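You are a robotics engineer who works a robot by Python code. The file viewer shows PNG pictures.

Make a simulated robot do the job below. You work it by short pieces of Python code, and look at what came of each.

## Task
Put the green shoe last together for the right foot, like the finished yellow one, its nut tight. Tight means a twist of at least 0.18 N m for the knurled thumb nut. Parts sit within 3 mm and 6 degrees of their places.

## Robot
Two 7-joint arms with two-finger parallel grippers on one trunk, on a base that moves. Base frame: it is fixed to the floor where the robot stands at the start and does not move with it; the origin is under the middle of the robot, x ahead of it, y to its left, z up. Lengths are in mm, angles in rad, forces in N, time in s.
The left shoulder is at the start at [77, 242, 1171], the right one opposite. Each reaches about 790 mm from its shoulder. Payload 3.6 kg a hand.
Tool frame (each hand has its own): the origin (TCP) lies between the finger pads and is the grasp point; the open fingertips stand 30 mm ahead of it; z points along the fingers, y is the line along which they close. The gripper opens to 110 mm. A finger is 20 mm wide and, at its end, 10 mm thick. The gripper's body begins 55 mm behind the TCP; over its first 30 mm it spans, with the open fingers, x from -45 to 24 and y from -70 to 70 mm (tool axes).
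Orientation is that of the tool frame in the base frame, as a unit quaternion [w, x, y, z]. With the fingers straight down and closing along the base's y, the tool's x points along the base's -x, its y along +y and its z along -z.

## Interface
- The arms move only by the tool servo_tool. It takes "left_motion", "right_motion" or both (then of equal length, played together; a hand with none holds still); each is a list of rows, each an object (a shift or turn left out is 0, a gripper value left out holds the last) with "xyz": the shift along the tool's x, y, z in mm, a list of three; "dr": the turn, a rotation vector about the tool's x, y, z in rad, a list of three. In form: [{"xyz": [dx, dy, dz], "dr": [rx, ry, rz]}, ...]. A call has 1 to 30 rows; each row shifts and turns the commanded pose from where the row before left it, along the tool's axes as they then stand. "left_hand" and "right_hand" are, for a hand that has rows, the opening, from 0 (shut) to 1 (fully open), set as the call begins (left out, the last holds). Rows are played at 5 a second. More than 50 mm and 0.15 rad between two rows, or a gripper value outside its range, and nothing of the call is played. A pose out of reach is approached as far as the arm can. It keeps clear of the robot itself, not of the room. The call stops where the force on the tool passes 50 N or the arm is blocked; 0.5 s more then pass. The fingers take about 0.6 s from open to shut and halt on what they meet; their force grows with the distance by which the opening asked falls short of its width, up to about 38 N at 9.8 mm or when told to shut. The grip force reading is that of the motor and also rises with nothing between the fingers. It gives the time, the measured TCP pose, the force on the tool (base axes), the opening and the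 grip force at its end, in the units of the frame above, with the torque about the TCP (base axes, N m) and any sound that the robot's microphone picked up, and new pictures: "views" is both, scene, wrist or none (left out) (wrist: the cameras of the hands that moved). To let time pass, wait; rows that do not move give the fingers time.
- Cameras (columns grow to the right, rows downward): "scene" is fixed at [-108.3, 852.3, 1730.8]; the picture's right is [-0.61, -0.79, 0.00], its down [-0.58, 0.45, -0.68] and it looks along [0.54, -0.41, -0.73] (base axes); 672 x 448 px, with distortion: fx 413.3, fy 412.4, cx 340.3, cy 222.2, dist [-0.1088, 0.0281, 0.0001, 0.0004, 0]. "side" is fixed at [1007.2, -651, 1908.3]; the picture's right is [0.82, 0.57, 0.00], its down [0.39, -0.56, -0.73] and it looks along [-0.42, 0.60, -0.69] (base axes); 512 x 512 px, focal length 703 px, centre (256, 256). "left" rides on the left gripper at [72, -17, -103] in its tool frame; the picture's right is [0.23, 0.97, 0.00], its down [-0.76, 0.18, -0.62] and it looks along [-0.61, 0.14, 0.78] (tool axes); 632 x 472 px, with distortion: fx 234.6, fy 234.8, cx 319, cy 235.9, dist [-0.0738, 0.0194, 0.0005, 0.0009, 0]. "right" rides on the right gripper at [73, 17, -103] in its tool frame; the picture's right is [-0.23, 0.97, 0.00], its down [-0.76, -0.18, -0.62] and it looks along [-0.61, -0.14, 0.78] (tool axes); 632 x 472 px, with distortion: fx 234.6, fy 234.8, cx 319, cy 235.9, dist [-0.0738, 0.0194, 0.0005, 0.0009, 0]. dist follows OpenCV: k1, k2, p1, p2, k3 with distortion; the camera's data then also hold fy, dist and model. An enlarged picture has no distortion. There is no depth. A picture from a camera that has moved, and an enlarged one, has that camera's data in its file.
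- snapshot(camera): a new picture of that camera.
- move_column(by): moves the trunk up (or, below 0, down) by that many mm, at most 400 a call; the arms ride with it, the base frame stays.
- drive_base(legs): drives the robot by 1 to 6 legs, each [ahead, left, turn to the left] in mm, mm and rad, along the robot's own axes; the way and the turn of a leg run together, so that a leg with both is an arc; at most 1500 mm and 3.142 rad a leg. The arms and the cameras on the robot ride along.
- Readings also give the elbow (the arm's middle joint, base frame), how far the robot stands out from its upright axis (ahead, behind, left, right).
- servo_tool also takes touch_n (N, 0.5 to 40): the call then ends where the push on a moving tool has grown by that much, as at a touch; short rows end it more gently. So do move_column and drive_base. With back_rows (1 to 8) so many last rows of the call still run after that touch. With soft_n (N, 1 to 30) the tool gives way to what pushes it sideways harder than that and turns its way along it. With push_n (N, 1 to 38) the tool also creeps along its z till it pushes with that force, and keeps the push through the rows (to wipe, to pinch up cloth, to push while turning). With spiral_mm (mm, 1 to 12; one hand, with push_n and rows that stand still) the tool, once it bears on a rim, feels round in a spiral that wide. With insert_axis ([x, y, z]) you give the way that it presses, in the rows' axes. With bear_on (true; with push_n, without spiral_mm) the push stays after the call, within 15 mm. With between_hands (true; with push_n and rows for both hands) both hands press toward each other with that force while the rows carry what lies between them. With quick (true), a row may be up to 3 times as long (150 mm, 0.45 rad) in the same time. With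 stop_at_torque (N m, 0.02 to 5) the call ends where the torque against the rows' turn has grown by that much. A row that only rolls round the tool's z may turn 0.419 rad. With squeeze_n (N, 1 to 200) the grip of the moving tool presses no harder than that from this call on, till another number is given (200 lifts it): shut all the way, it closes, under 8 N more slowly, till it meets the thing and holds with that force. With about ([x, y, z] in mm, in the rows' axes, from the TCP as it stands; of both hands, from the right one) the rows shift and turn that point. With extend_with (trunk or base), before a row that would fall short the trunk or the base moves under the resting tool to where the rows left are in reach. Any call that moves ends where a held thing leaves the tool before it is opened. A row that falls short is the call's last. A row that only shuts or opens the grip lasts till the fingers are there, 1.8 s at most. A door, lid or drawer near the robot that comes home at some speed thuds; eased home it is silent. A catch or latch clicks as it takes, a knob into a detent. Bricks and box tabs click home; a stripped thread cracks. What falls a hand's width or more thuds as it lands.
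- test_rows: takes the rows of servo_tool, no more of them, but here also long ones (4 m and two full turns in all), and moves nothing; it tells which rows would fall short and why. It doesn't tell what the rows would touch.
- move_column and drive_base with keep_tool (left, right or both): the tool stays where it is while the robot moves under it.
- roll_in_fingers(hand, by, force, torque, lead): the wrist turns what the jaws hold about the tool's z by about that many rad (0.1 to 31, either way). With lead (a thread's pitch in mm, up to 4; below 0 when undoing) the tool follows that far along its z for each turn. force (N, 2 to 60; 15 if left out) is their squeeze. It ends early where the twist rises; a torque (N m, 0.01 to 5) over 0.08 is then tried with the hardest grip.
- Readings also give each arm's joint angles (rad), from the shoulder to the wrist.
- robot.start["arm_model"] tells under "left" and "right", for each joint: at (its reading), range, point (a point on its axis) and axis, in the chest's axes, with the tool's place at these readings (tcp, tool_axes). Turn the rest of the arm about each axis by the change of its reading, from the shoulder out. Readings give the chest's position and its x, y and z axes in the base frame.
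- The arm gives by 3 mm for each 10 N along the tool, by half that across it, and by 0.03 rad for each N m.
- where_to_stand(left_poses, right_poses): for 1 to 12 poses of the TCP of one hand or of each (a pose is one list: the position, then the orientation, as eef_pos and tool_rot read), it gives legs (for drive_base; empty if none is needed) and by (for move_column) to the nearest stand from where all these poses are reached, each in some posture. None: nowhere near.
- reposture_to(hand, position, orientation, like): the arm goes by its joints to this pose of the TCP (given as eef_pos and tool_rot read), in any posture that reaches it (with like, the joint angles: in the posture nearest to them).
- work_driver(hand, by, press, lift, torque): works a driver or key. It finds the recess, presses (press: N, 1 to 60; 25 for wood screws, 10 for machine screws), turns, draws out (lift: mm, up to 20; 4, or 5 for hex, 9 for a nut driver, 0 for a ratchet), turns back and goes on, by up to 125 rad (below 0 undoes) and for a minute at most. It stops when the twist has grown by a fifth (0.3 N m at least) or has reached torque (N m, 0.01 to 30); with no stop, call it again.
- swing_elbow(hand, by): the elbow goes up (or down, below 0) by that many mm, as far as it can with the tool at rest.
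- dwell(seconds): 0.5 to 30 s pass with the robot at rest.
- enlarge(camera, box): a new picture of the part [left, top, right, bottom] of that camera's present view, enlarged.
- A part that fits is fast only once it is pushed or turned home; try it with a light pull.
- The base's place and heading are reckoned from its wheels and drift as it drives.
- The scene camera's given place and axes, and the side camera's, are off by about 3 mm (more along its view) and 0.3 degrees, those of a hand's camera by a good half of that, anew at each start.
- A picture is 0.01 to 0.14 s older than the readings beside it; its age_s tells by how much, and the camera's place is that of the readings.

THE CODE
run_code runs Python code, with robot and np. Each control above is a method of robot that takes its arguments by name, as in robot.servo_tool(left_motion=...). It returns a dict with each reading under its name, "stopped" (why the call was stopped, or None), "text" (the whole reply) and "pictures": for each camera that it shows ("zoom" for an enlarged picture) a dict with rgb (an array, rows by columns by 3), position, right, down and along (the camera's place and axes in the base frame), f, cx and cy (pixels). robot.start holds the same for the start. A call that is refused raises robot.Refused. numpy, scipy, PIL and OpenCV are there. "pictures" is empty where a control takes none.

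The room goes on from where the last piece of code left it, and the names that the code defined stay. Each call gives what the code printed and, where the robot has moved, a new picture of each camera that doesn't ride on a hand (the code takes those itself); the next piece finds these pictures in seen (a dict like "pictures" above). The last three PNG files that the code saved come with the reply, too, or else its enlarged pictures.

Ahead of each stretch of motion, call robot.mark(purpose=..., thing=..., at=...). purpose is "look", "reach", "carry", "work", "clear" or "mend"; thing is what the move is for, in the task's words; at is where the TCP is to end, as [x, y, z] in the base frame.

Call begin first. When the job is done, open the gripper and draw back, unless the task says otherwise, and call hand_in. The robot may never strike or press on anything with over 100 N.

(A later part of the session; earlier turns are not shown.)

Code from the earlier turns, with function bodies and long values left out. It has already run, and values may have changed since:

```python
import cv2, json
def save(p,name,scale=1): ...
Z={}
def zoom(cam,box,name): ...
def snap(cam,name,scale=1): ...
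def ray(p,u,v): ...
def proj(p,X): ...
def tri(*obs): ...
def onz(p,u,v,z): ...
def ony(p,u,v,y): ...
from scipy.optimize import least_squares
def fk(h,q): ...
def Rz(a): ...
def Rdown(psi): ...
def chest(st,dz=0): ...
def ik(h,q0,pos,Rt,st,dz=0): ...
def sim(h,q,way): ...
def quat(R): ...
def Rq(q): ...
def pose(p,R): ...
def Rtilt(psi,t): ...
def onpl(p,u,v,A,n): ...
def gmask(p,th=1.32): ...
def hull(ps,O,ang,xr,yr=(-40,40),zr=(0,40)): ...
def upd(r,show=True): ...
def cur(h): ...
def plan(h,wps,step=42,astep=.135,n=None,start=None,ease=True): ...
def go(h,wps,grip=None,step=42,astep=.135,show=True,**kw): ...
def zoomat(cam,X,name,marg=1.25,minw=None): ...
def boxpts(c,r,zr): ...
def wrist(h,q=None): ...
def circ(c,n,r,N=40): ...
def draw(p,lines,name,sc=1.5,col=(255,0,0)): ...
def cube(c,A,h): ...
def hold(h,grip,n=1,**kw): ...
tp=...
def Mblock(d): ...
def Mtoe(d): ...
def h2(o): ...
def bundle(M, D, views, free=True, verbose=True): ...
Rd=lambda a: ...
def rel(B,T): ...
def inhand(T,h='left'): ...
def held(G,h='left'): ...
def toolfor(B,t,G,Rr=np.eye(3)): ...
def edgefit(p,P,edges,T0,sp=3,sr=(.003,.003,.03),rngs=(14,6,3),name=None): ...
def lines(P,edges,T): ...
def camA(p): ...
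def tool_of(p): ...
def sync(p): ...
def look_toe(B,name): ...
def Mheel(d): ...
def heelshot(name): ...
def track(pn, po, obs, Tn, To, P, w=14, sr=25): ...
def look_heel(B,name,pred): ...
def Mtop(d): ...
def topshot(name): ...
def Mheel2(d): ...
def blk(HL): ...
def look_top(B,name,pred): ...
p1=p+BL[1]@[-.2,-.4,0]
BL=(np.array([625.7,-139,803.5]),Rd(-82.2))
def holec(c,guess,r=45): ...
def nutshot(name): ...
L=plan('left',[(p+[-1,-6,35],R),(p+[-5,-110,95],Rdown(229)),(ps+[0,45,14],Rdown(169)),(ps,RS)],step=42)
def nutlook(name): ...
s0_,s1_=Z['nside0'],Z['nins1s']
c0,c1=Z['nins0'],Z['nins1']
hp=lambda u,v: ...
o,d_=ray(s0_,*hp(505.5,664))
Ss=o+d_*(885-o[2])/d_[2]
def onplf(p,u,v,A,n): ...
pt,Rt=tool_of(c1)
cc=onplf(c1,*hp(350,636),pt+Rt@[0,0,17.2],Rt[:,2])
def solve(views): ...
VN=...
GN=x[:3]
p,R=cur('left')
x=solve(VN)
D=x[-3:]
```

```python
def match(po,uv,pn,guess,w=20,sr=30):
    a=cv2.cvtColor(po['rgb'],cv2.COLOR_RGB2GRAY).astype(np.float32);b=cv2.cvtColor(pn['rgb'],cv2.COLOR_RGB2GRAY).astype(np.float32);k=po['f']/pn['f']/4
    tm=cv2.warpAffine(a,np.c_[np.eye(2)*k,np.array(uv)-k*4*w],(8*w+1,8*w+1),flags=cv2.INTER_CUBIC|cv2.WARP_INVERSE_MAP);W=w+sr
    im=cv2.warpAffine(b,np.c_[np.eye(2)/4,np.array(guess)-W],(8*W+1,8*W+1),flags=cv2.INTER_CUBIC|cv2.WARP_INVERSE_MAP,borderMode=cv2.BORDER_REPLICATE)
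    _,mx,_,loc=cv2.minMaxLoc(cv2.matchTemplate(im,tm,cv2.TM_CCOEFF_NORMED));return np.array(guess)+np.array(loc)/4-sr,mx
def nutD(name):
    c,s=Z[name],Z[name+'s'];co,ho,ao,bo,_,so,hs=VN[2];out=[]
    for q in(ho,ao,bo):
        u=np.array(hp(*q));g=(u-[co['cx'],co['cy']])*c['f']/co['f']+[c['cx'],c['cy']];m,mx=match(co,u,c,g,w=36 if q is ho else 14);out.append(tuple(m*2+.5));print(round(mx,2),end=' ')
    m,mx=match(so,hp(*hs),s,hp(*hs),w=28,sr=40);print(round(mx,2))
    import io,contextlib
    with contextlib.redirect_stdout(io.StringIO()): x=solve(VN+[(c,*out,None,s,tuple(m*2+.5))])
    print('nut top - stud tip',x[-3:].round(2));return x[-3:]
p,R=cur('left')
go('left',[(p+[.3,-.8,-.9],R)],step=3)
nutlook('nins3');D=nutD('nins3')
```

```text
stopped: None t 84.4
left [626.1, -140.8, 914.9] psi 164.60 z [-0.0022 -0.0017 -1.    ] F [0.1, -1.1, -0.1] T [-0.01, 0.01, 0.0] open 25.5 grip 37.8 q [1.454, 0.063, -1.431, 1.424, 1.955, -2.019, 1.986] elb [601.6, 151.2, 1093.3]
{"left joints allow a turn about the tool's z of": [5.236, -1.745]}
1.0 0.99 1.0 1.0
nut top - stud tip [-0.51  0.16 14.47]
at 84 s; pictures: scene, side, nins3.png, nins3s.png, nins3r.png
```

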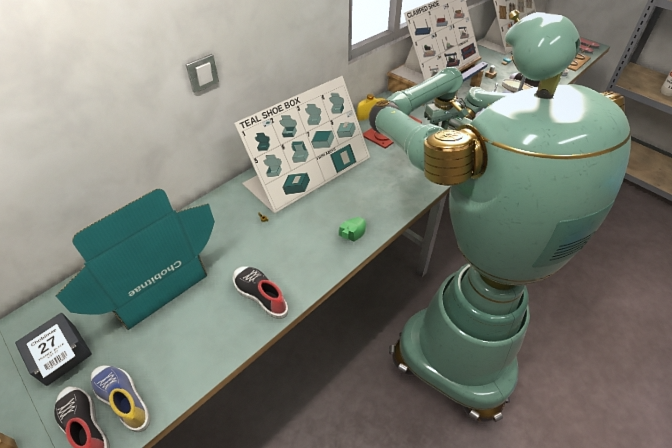

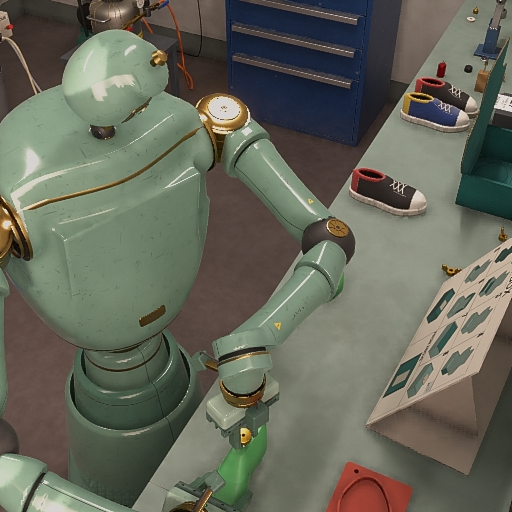

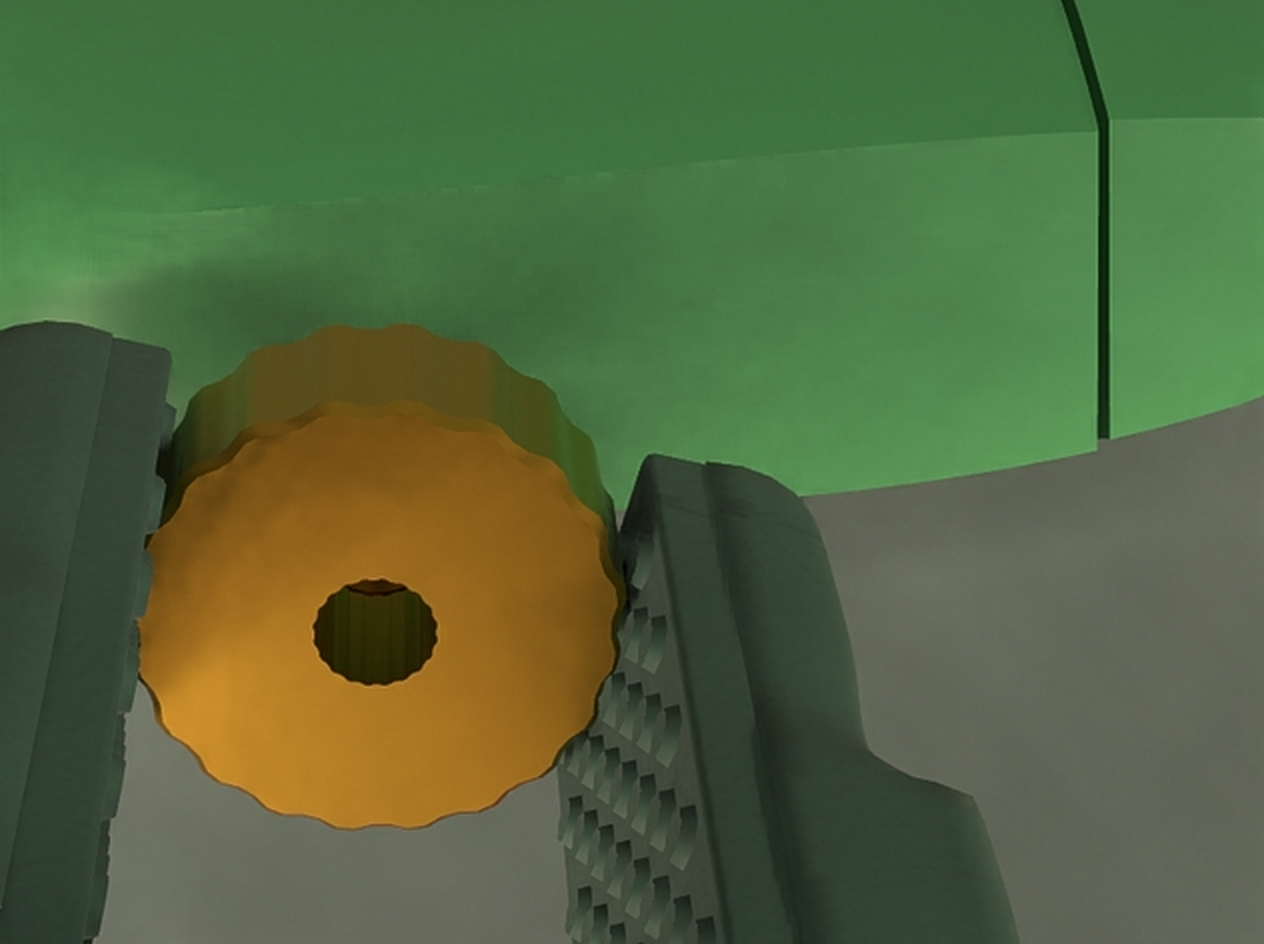

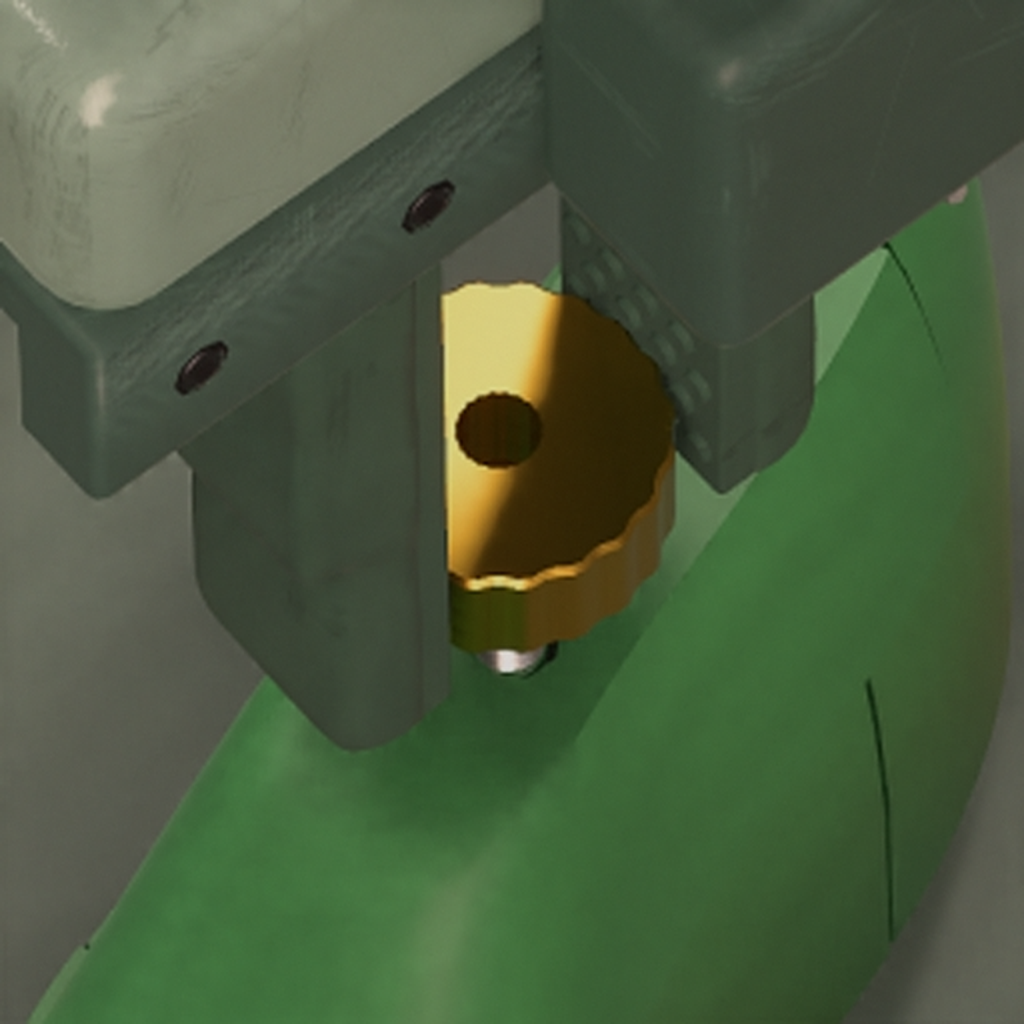

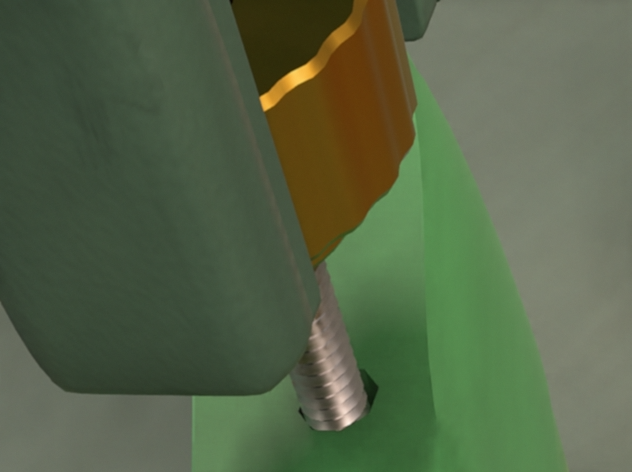

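```python
p,R=cur('left');p1=p+[.35,-.05,-.8]
L=plan('left',[(p1,R)],n=1)+[{'xyz':[0,0,1.0]}]*10
upd(robot.servo_tool(left_motion=L,touch_n=3))
nutlook('nins4');D=nutD('nins4')
```

```text
stopped: stopped in row 11 (left hand): the force on the tool changed by as much as was asked; the commanded pose now lies on the row's line, as far along as the tool got t 87.3
left [626.5, -140.2, 904.6] psi 164.60 z [-0.0022 -0.0017 -1.    ] F [-0.4, 0.1, 0.4] T [0.01, 0.0, 0.04] open 25.5 grip 38.0 q [1.433, 0.059, -1.435, 1.412, 1.923, -2.002, 1.967] elb [599.9, 146.2, 1086.0]
{"left joints allow a turn about the tool's z of": [5.236, -1.745], 'stopped in row 11 (left hand)': "the force on the tool changed by as much as was asked; the commanded pose now lies on the row's line, as far along as the tool got"}
0.73 0.8 0.68 0.65
nut top - stud tip [1.17 1.24 3.78]
at 87 s; pictures: scene, side, nins4.png, nins4s.png, nins4r.png
```

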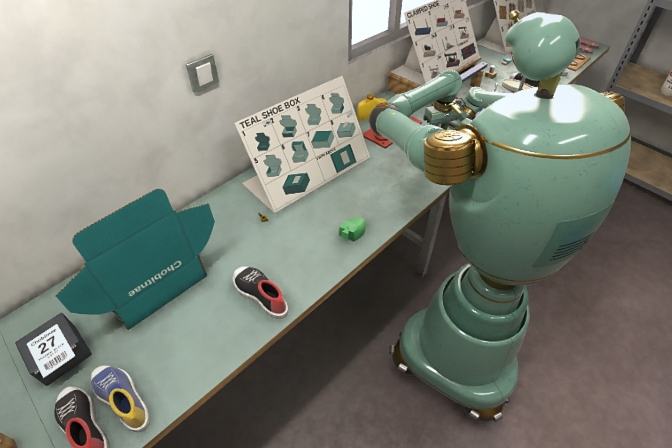

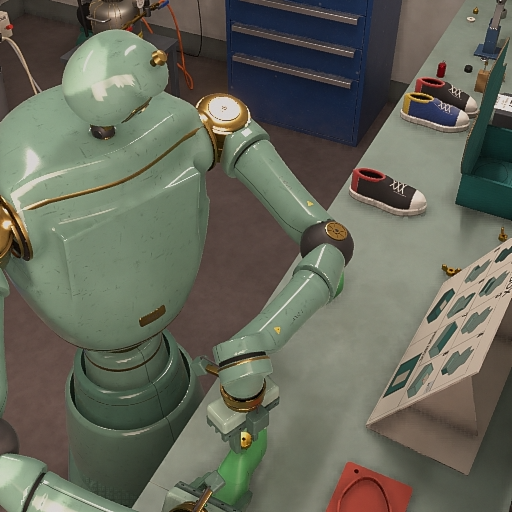

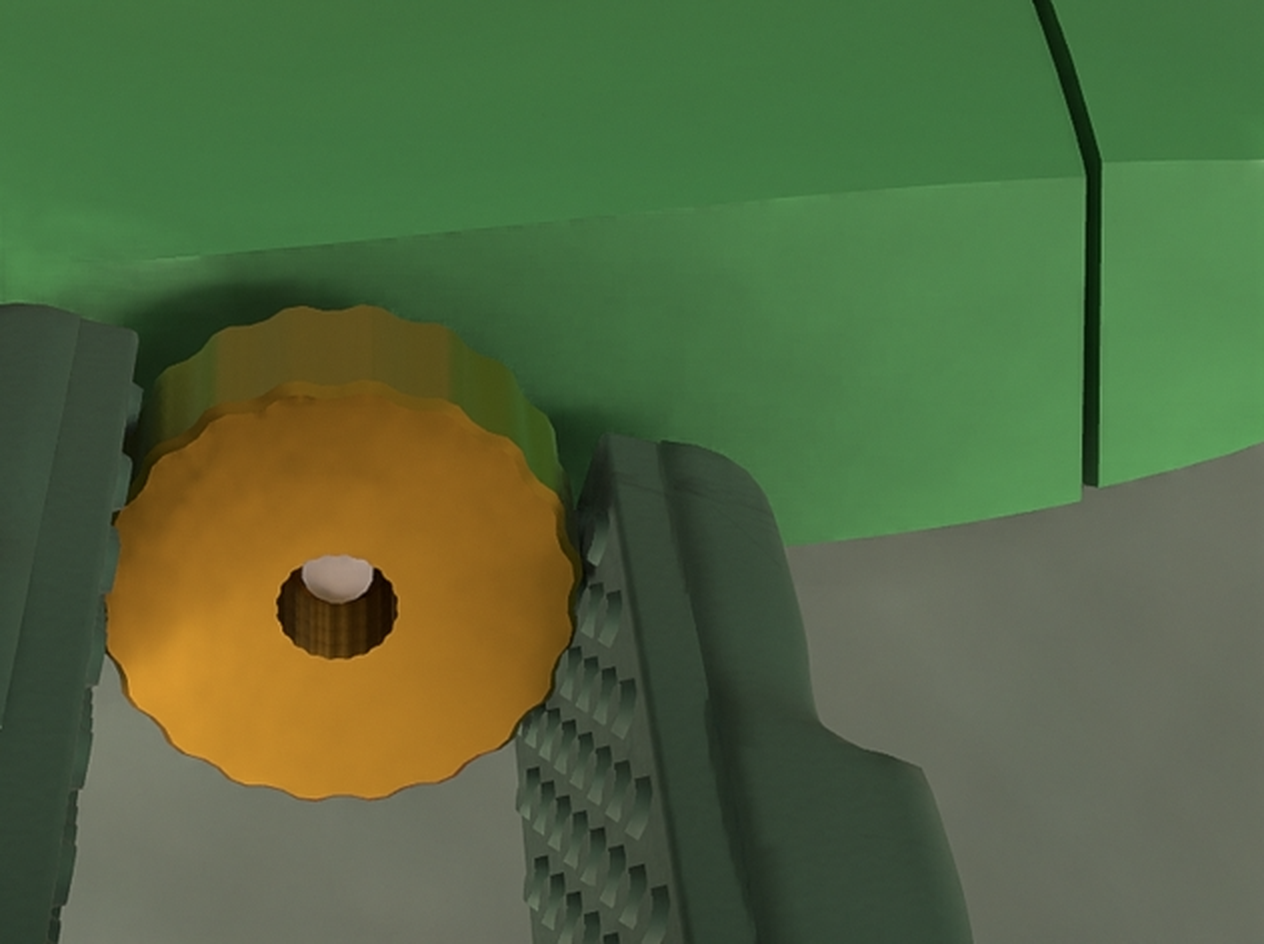

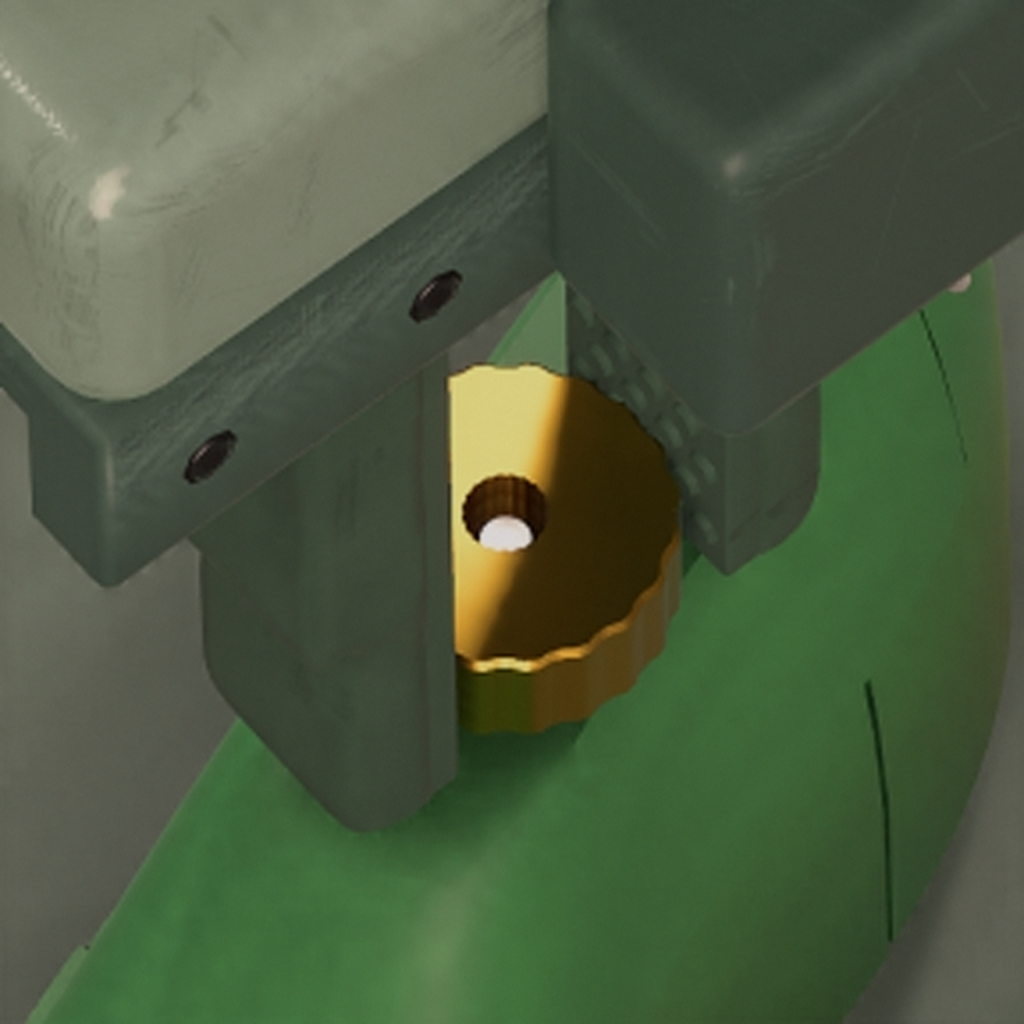

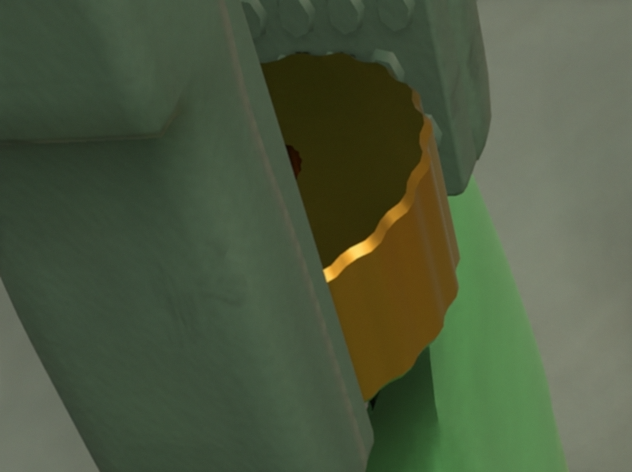

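```python
robot.mark(purpose='work',thing='knurled thumb nut',at=[626,-140,901])
r=upd(robot.servo_tool(left_motion=[{'dr':[0,0,.2]}]+[{'dr':[0,0,.3]}]*4+[{'dr':[0,0,.15]}],push_n=3,stop_at_torque=.15),'both')
def nutlook2(name):
    c=zoomat('left',np.r_[tp('left',boxpts((0,0),22,(16,34))),np.array([[x,y,67] for x in(-52,10) for y in(-15,15)])@BL[1].T+BL[0]],name,1.05);sync(c);save(c,name+'.png',1.5)
    s=zoom('side',[210,405,280,475],name+'s');save(s,name+'s.png',1.5)
    r=zoom('right',[225,0,345,90],name+'r')
nutlook2('n5')
```

```text
stopped: None t 88.9
left [626.0, -140.1, 904.4] psi 75.94 z [-4.4e-03 -9.0e-04 -1.0e+00] F [-2.8, -0.4, -0.2] T [-0.07, 0.12, 0.04] open 25.5 grip 38.2 q [1.328, 0.038, -1.297, 1.41, 1.888, -2.162, 0.464] elb [590.9, 144.8, 1058.4]
right [637.0, -218.4, 832.4] psi 97.16 z [-0.1104  0.8124 -0.5725] F [1.0, 1.0, 1.2] T [0.02, 0.1, -0.13] open 63.9 grip 37.8 q [1.161, 0.559, -1.326, 1.129, 2.609, -1.515, 1.899] elb [386.9, -429.6, 1029.8]
{"left joints allow a turn about the tool's z of": [3.665, -3.316]}
at 89 s; pictures: scene, side, n5.png, n5s.png, n5r.png
```

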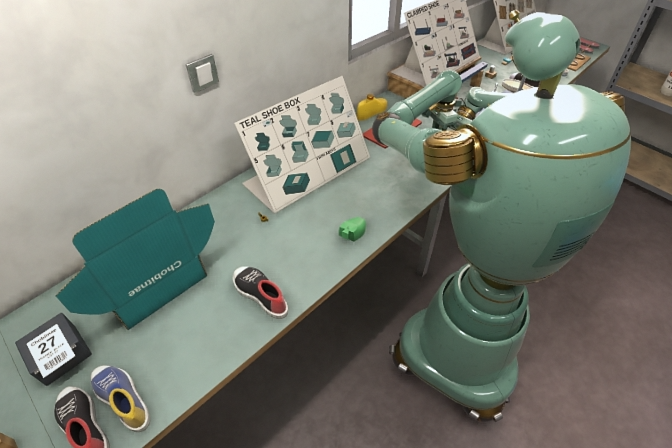

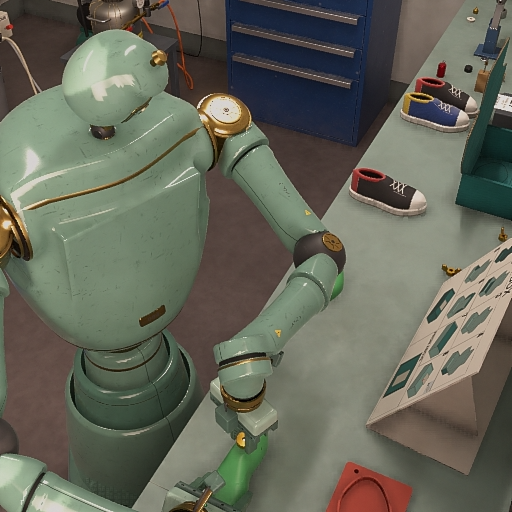

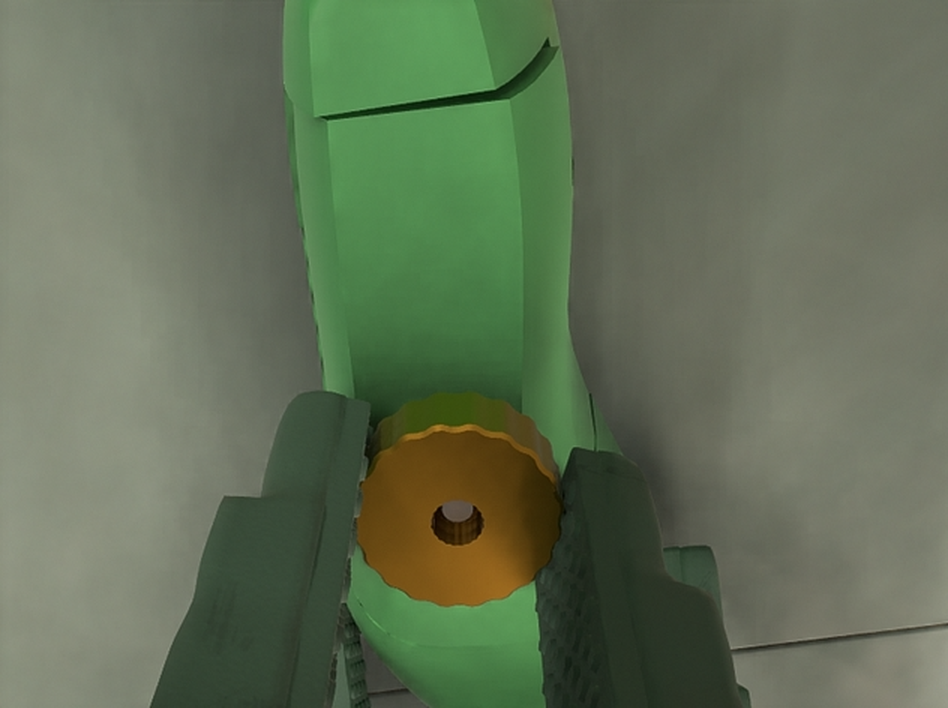

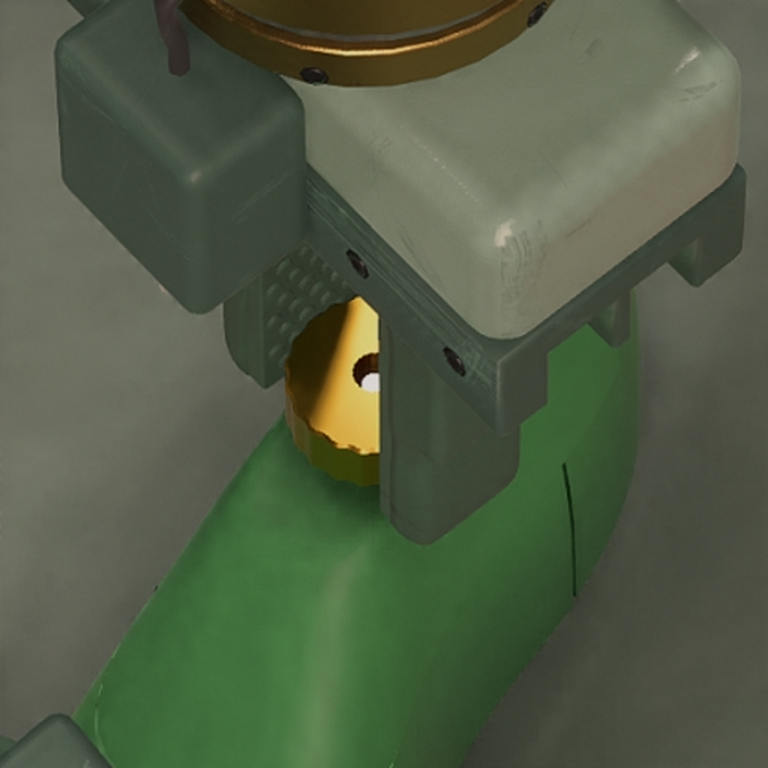

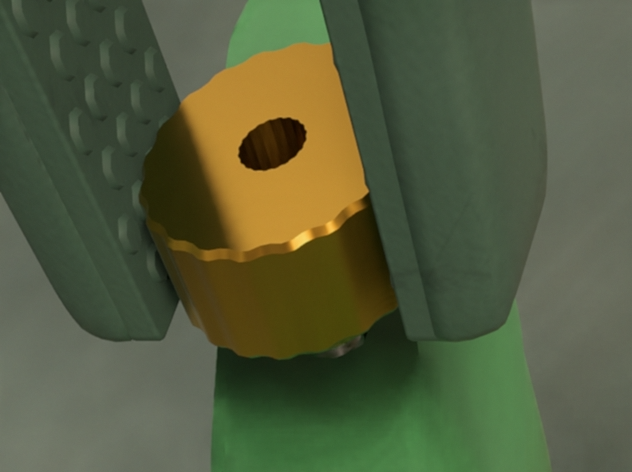

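```python
c=Z['n5'];k=1.5
def loc(q,z): return (BL[1].T@(onz(c,q[0]/k,q[1]/k,803.5+z)-BL[0])).round(1)
print('heel up',loc((314,116),67.4),loc((495,90),67.4),'top up',loc((328,121),67.4),loc((509,99),67.4),'nut',loc((458,522),85))
zoomat('left',np.array([[x,y,z] for x in(-75,40) for y in(-25,25) for z in(0,67)])@BL[1].T+BL[0],'a',1.0);save(Z['a'],'a.png',2)
zoom('right',[130,0,480,262],'b');save(Z['b'],'b.png',2)
zoom('side',[190,415,287,512],'c');save(Z['c'],'c.png',2)
```

```text
heel up [-47.3 -10.1  67.4] [-46.7  10.9  67.4] top up [-46.5  -8.6  67.4] [-45.6  12.4  67.4] nut [-1.6 -0.3 85. ]
at 89 s; pictures: a.png, b.png, c.png
```

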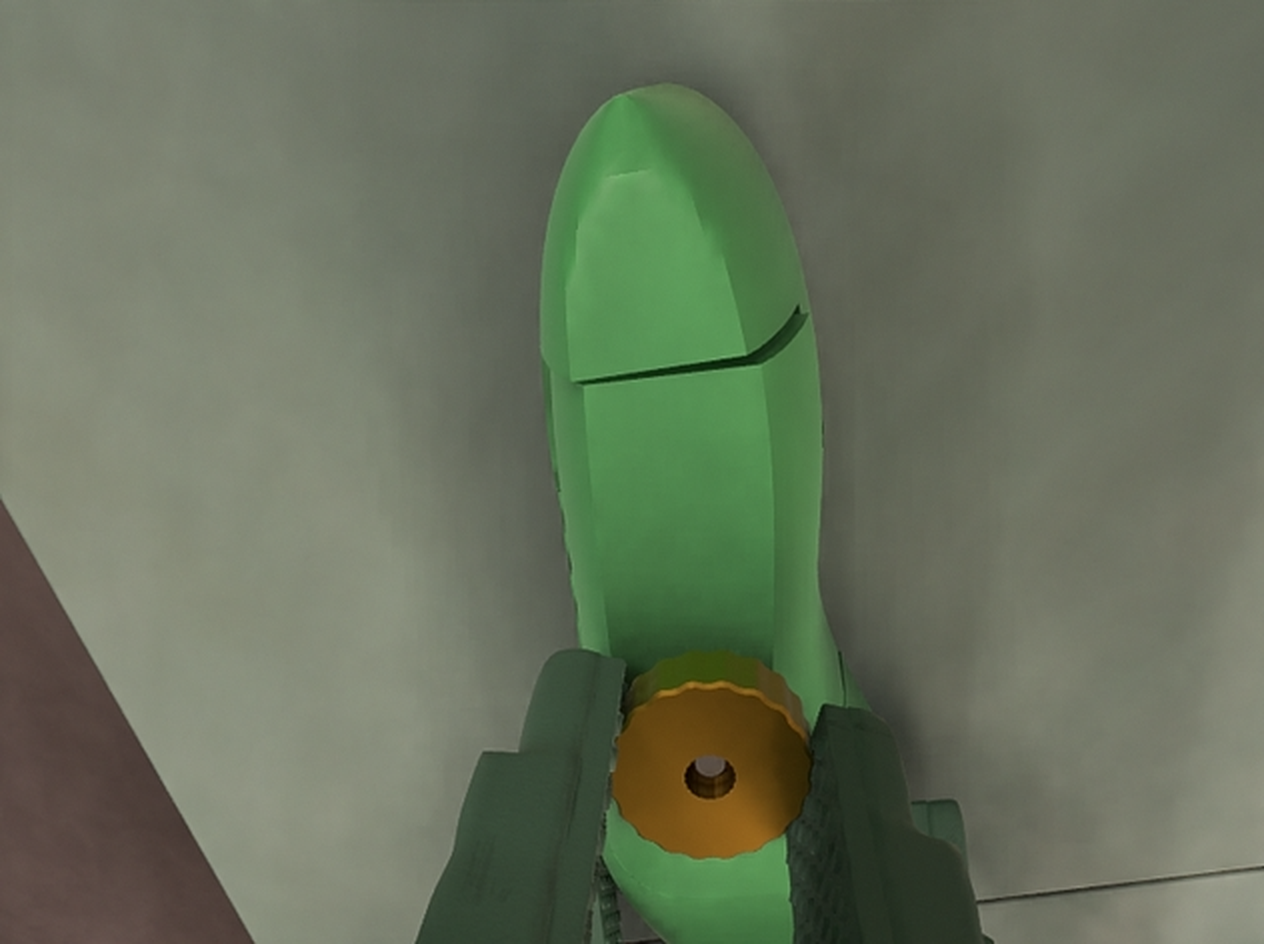

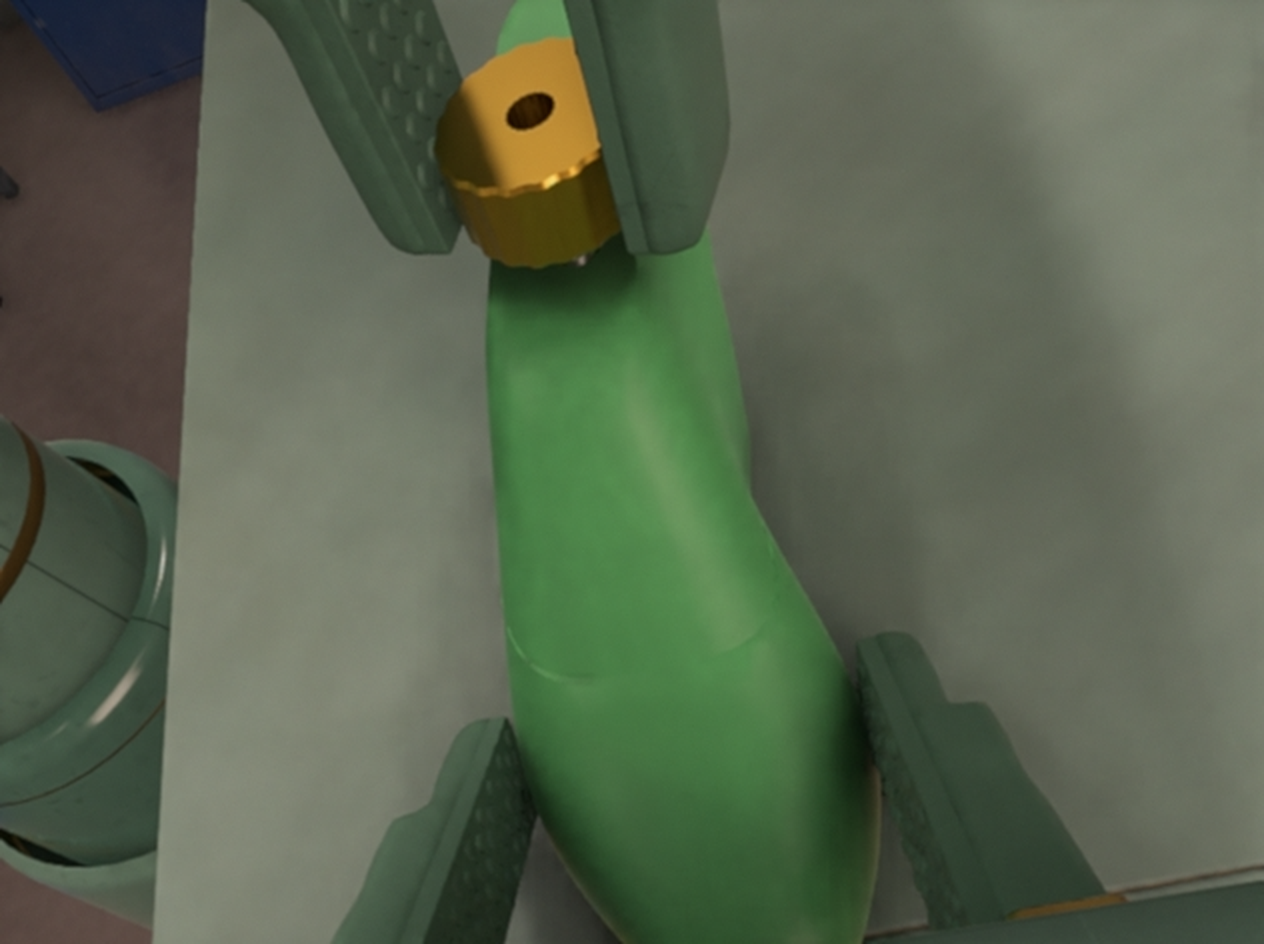

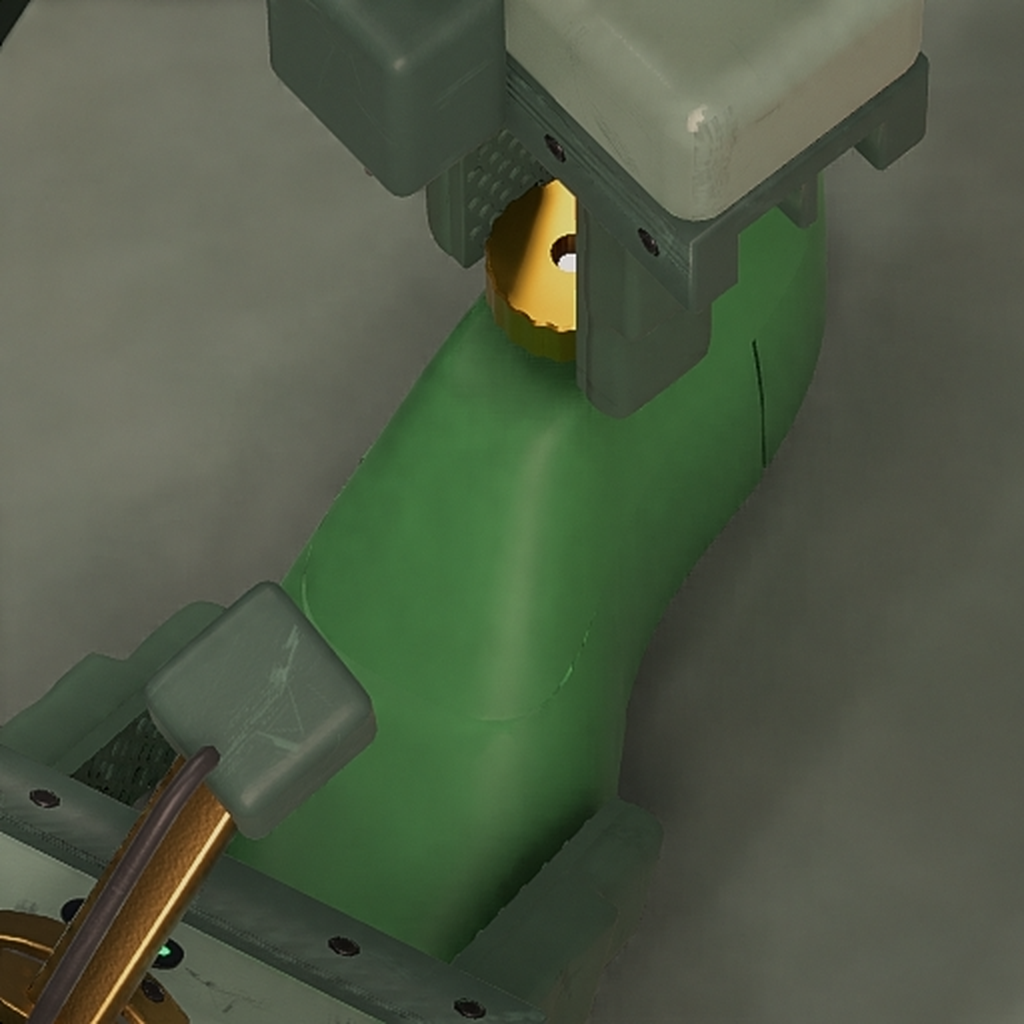

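```python
r=upd(robot.roll_in_fingers(hand='left',by=6.3,force=15,torque=0.27,lead=1.0),'both');print(r['text'][:600])
nutlook2('n6')
```

```text
stopped: None t 101.3
left [628.2, -139.3, 903.3] psi -105.69 z [ 0.0016 -0.0088 -1.    ] F [0.4, 0.0, 0.2] T [0.02, 0.02, 0.0] open 40.8 grip 0.0 q [1.276, 0.028, -1.232, 1.417, 1.857, -2.231, -2.684] elb [584.0, 143.4, 1049.7]
right [637.1, -218.4, 832.4] psi 97.28 z [-0.111   0.8119 -0.5731] F [1.6, 1.0, 2.3] T [-0.03, 0.06, -0.08] open 63.9 grip 38.1 q [1.161, 0.557, -1.326, 1.126, 2.609, -1.517, 1.897] elb [386.9, -429.6, 1029.8]
{'left_mean force': [-1.2, -0.19, -1.25], 'right_mean force': [0.96, 0.69, 2.88], 'fingers rolled': 6.301, 'strokes': 3}
time_s: 101.3
left_eef_pos: [628.2, -139.3, 903.3]
left_tool_rot: [-0.002, -0.604, 0.797, -0.004]
left_wrist_force: [0.4, 0.0, 0.2]
left_mean force: [-1.2, -0.19, -1.25]
left_ft_torque: [0.02, 0.02, 0.0]
left_opening: 40.8
left_grip_force: 0.0
left_joint angles: [1.276, 0.028, -1.232, 1.417, 1.857, -2.231, -2.684]
left_elbow: [584.0, 143.4, 1049.7]
right_eef_pos: [637.1, -218.4, 832.4]
right_tool_rot: [-0.349, 0.585, 0.667, 0.303]
right_wrist_force: [1.6, 1.0, 2.3]
right_mean force: [0.96, 0.69, 2.88]
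right_ft_torque: [-0.03, 0.06, -0.08]
right_opening: 63.9
right_grip_force: 38.1
right_joint
at 101 s; pictures: scene, side, n6.png, n6s.png, n6r.png
```

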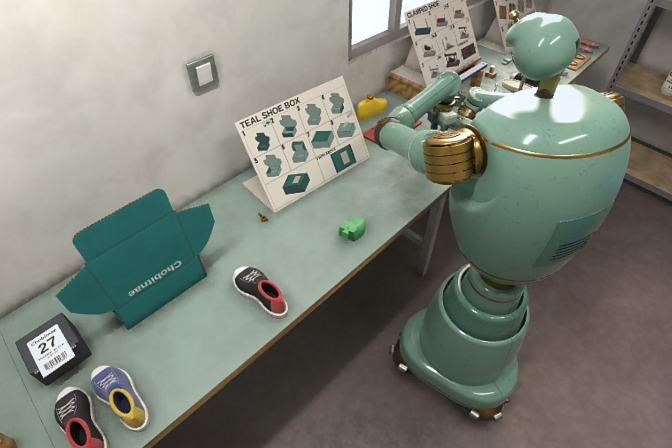

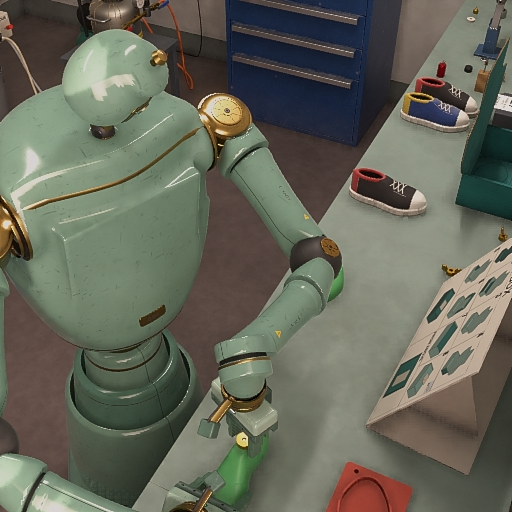

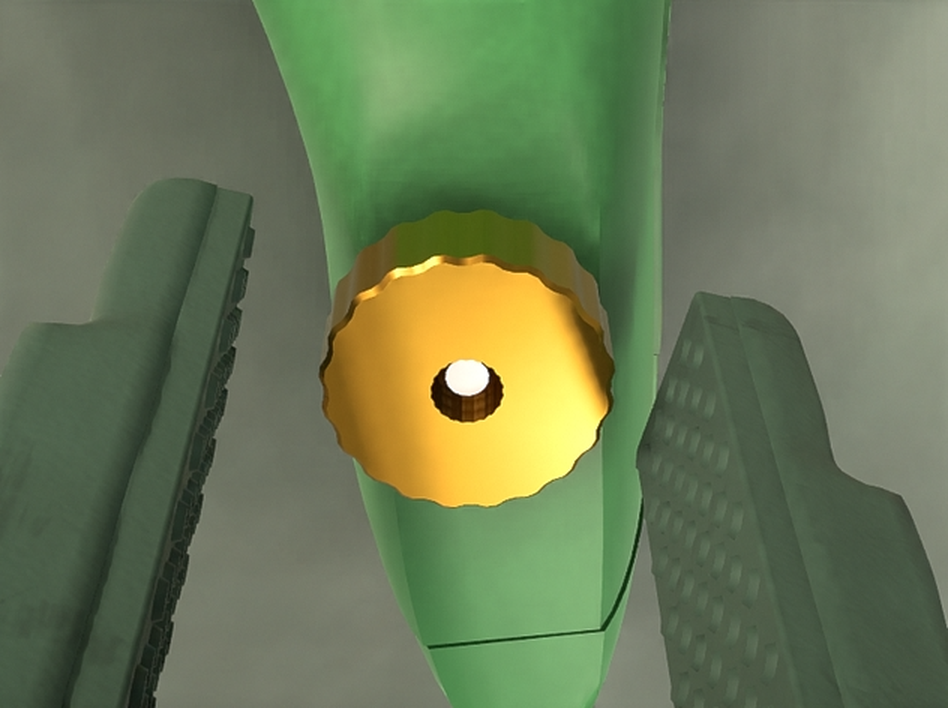

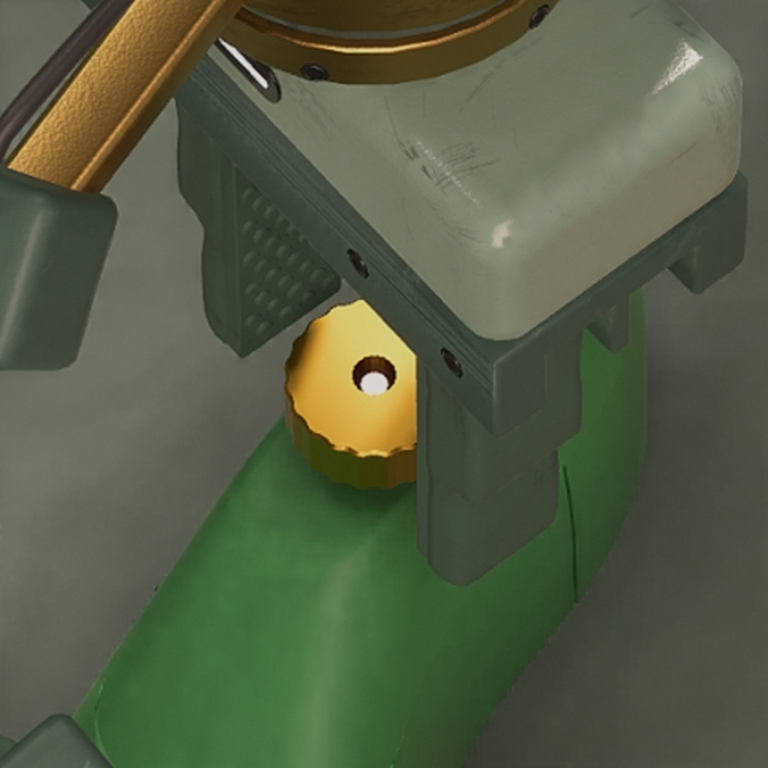

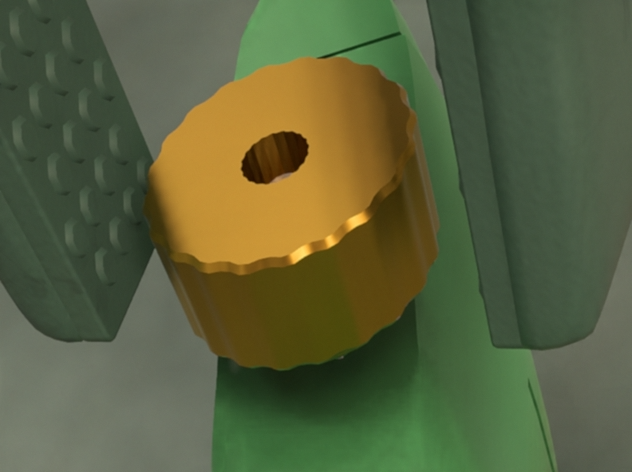

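```python
c=Z['n6'];pt,Rt=tool_of(c)
def fitnut(c,rim,k):
    pt,Rt=tool_of(c)
    def f(x): return [np.linalg.norm((Rt.T@(onplf(c,(u+.5)/k-.5,(v+.5)/k-.5,pt+Rt@[0,0,x[2]+.4],Rt[:,2])-pt))[:2]-x[:2])-13.65 for u,v in rim]
    s=least_squares(f,[0,0,17]);return s.x
g=fitnut(c,[(319,376),(614,372),(478,508),(440,254),(578,292),(352,460),(590,445),(357,292)],1.5);print(g)
for z in(1.5,2,2.5,3):print(z,Rt.T@(onplf(c,467/1.5,377/1.5,pt+Rt@[0,0,g[2]+z],Rt[:,2])-pt),Rt.T@(onplf(c,467/1.5,391/1.5,pt+Rt@[0,0,g[2]],Rt[:,2])-pt))
```

```text
[ 0.02055123 -0.12682771 16.04508744]
1.5 [ 0.36940867 -0.10787934 17.54508744] [-0.19422075  0.02256651 16.04508744]
2 [ 0.07105312 -0.03781377 18.04508744] [-0.19422075  0.02256651 16.04508744]
2.5 [-0.22730242  0.0322518  18.54508744] [-0.19422075  0.02256651 16.04508744]
3 [-0.52565797  0.10231737 19.04508744] [-0.19422075  0.02256651 16.04508744]
at 101 s; pictures: none, as the robot has not moved
```

```python
r=upd(robot.roll_in_fingers(hand='left',by=24,force=15,torque=0.27,lead=1.0),'both');print(r['text'][-500:])
nutlook2('n7')
```

```text
stopped: the twist at the wrist rose to the torque asked for t 155.6
left [626.4, -138.8, 902.4] psi 19.00 z [-0.0108 -0.0079 -0.9999] F [0.0, -0.2, -0.7] T [-0.01, -0.03, 0.0] open 40.8 grip 0.1 q [1.534, 0.075, -1.581, 1.412, 1.965, -1.822, -0.644] elb [605.4, 150.0, 1115.1]
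right [636.2, -218.5, 833.6] psi 97.23 z [-0.1092  0.8133 -0.5716] F [-0.6, -0.4, 3.0] T [0.06, 0.02, -0.04] open 63.9 grip 37.4 q [1.161, 0.557, -1.326, 1.127, 2.611, -1.518, 1.895] elb [386.9, -429.6, 1029.8]
{'left_mean force': [-0.41, 0.01, 0.59], 'right_mean force': [-0.54, -0.03, 2.83], 'fingers rolled': 17.593, 'strokes': 9}
_opening: 63.9
right_grip_force: 37.4
right_joint angles: [1.161, 0.557, -1.326, 1.127, 2.611, -1.518, 1.895]
right_elbow: [386.9, -429.6, 1029.8]
trunk travel left (down, up): [-290.0, 473.0]
robot x, y, heading: [175.9, 22.1, -0.252]
stands out: [622.0, 316.0, 304.0, 455.0]
chest position: [231.4, 2.3, 1176.1]
chest axes: [[0.957, -0.2441, -0.1571], [0.2471, 0.969, 0.0001], [0.1522, -0.0389, 0.9876]]
fingers rolled: 17.593
strokes: 9
stopped: the twist at the wrist rose to the torque asked for
at 156 s; pictures: scene, side, n7.png, n7s.png, n7r.png
```

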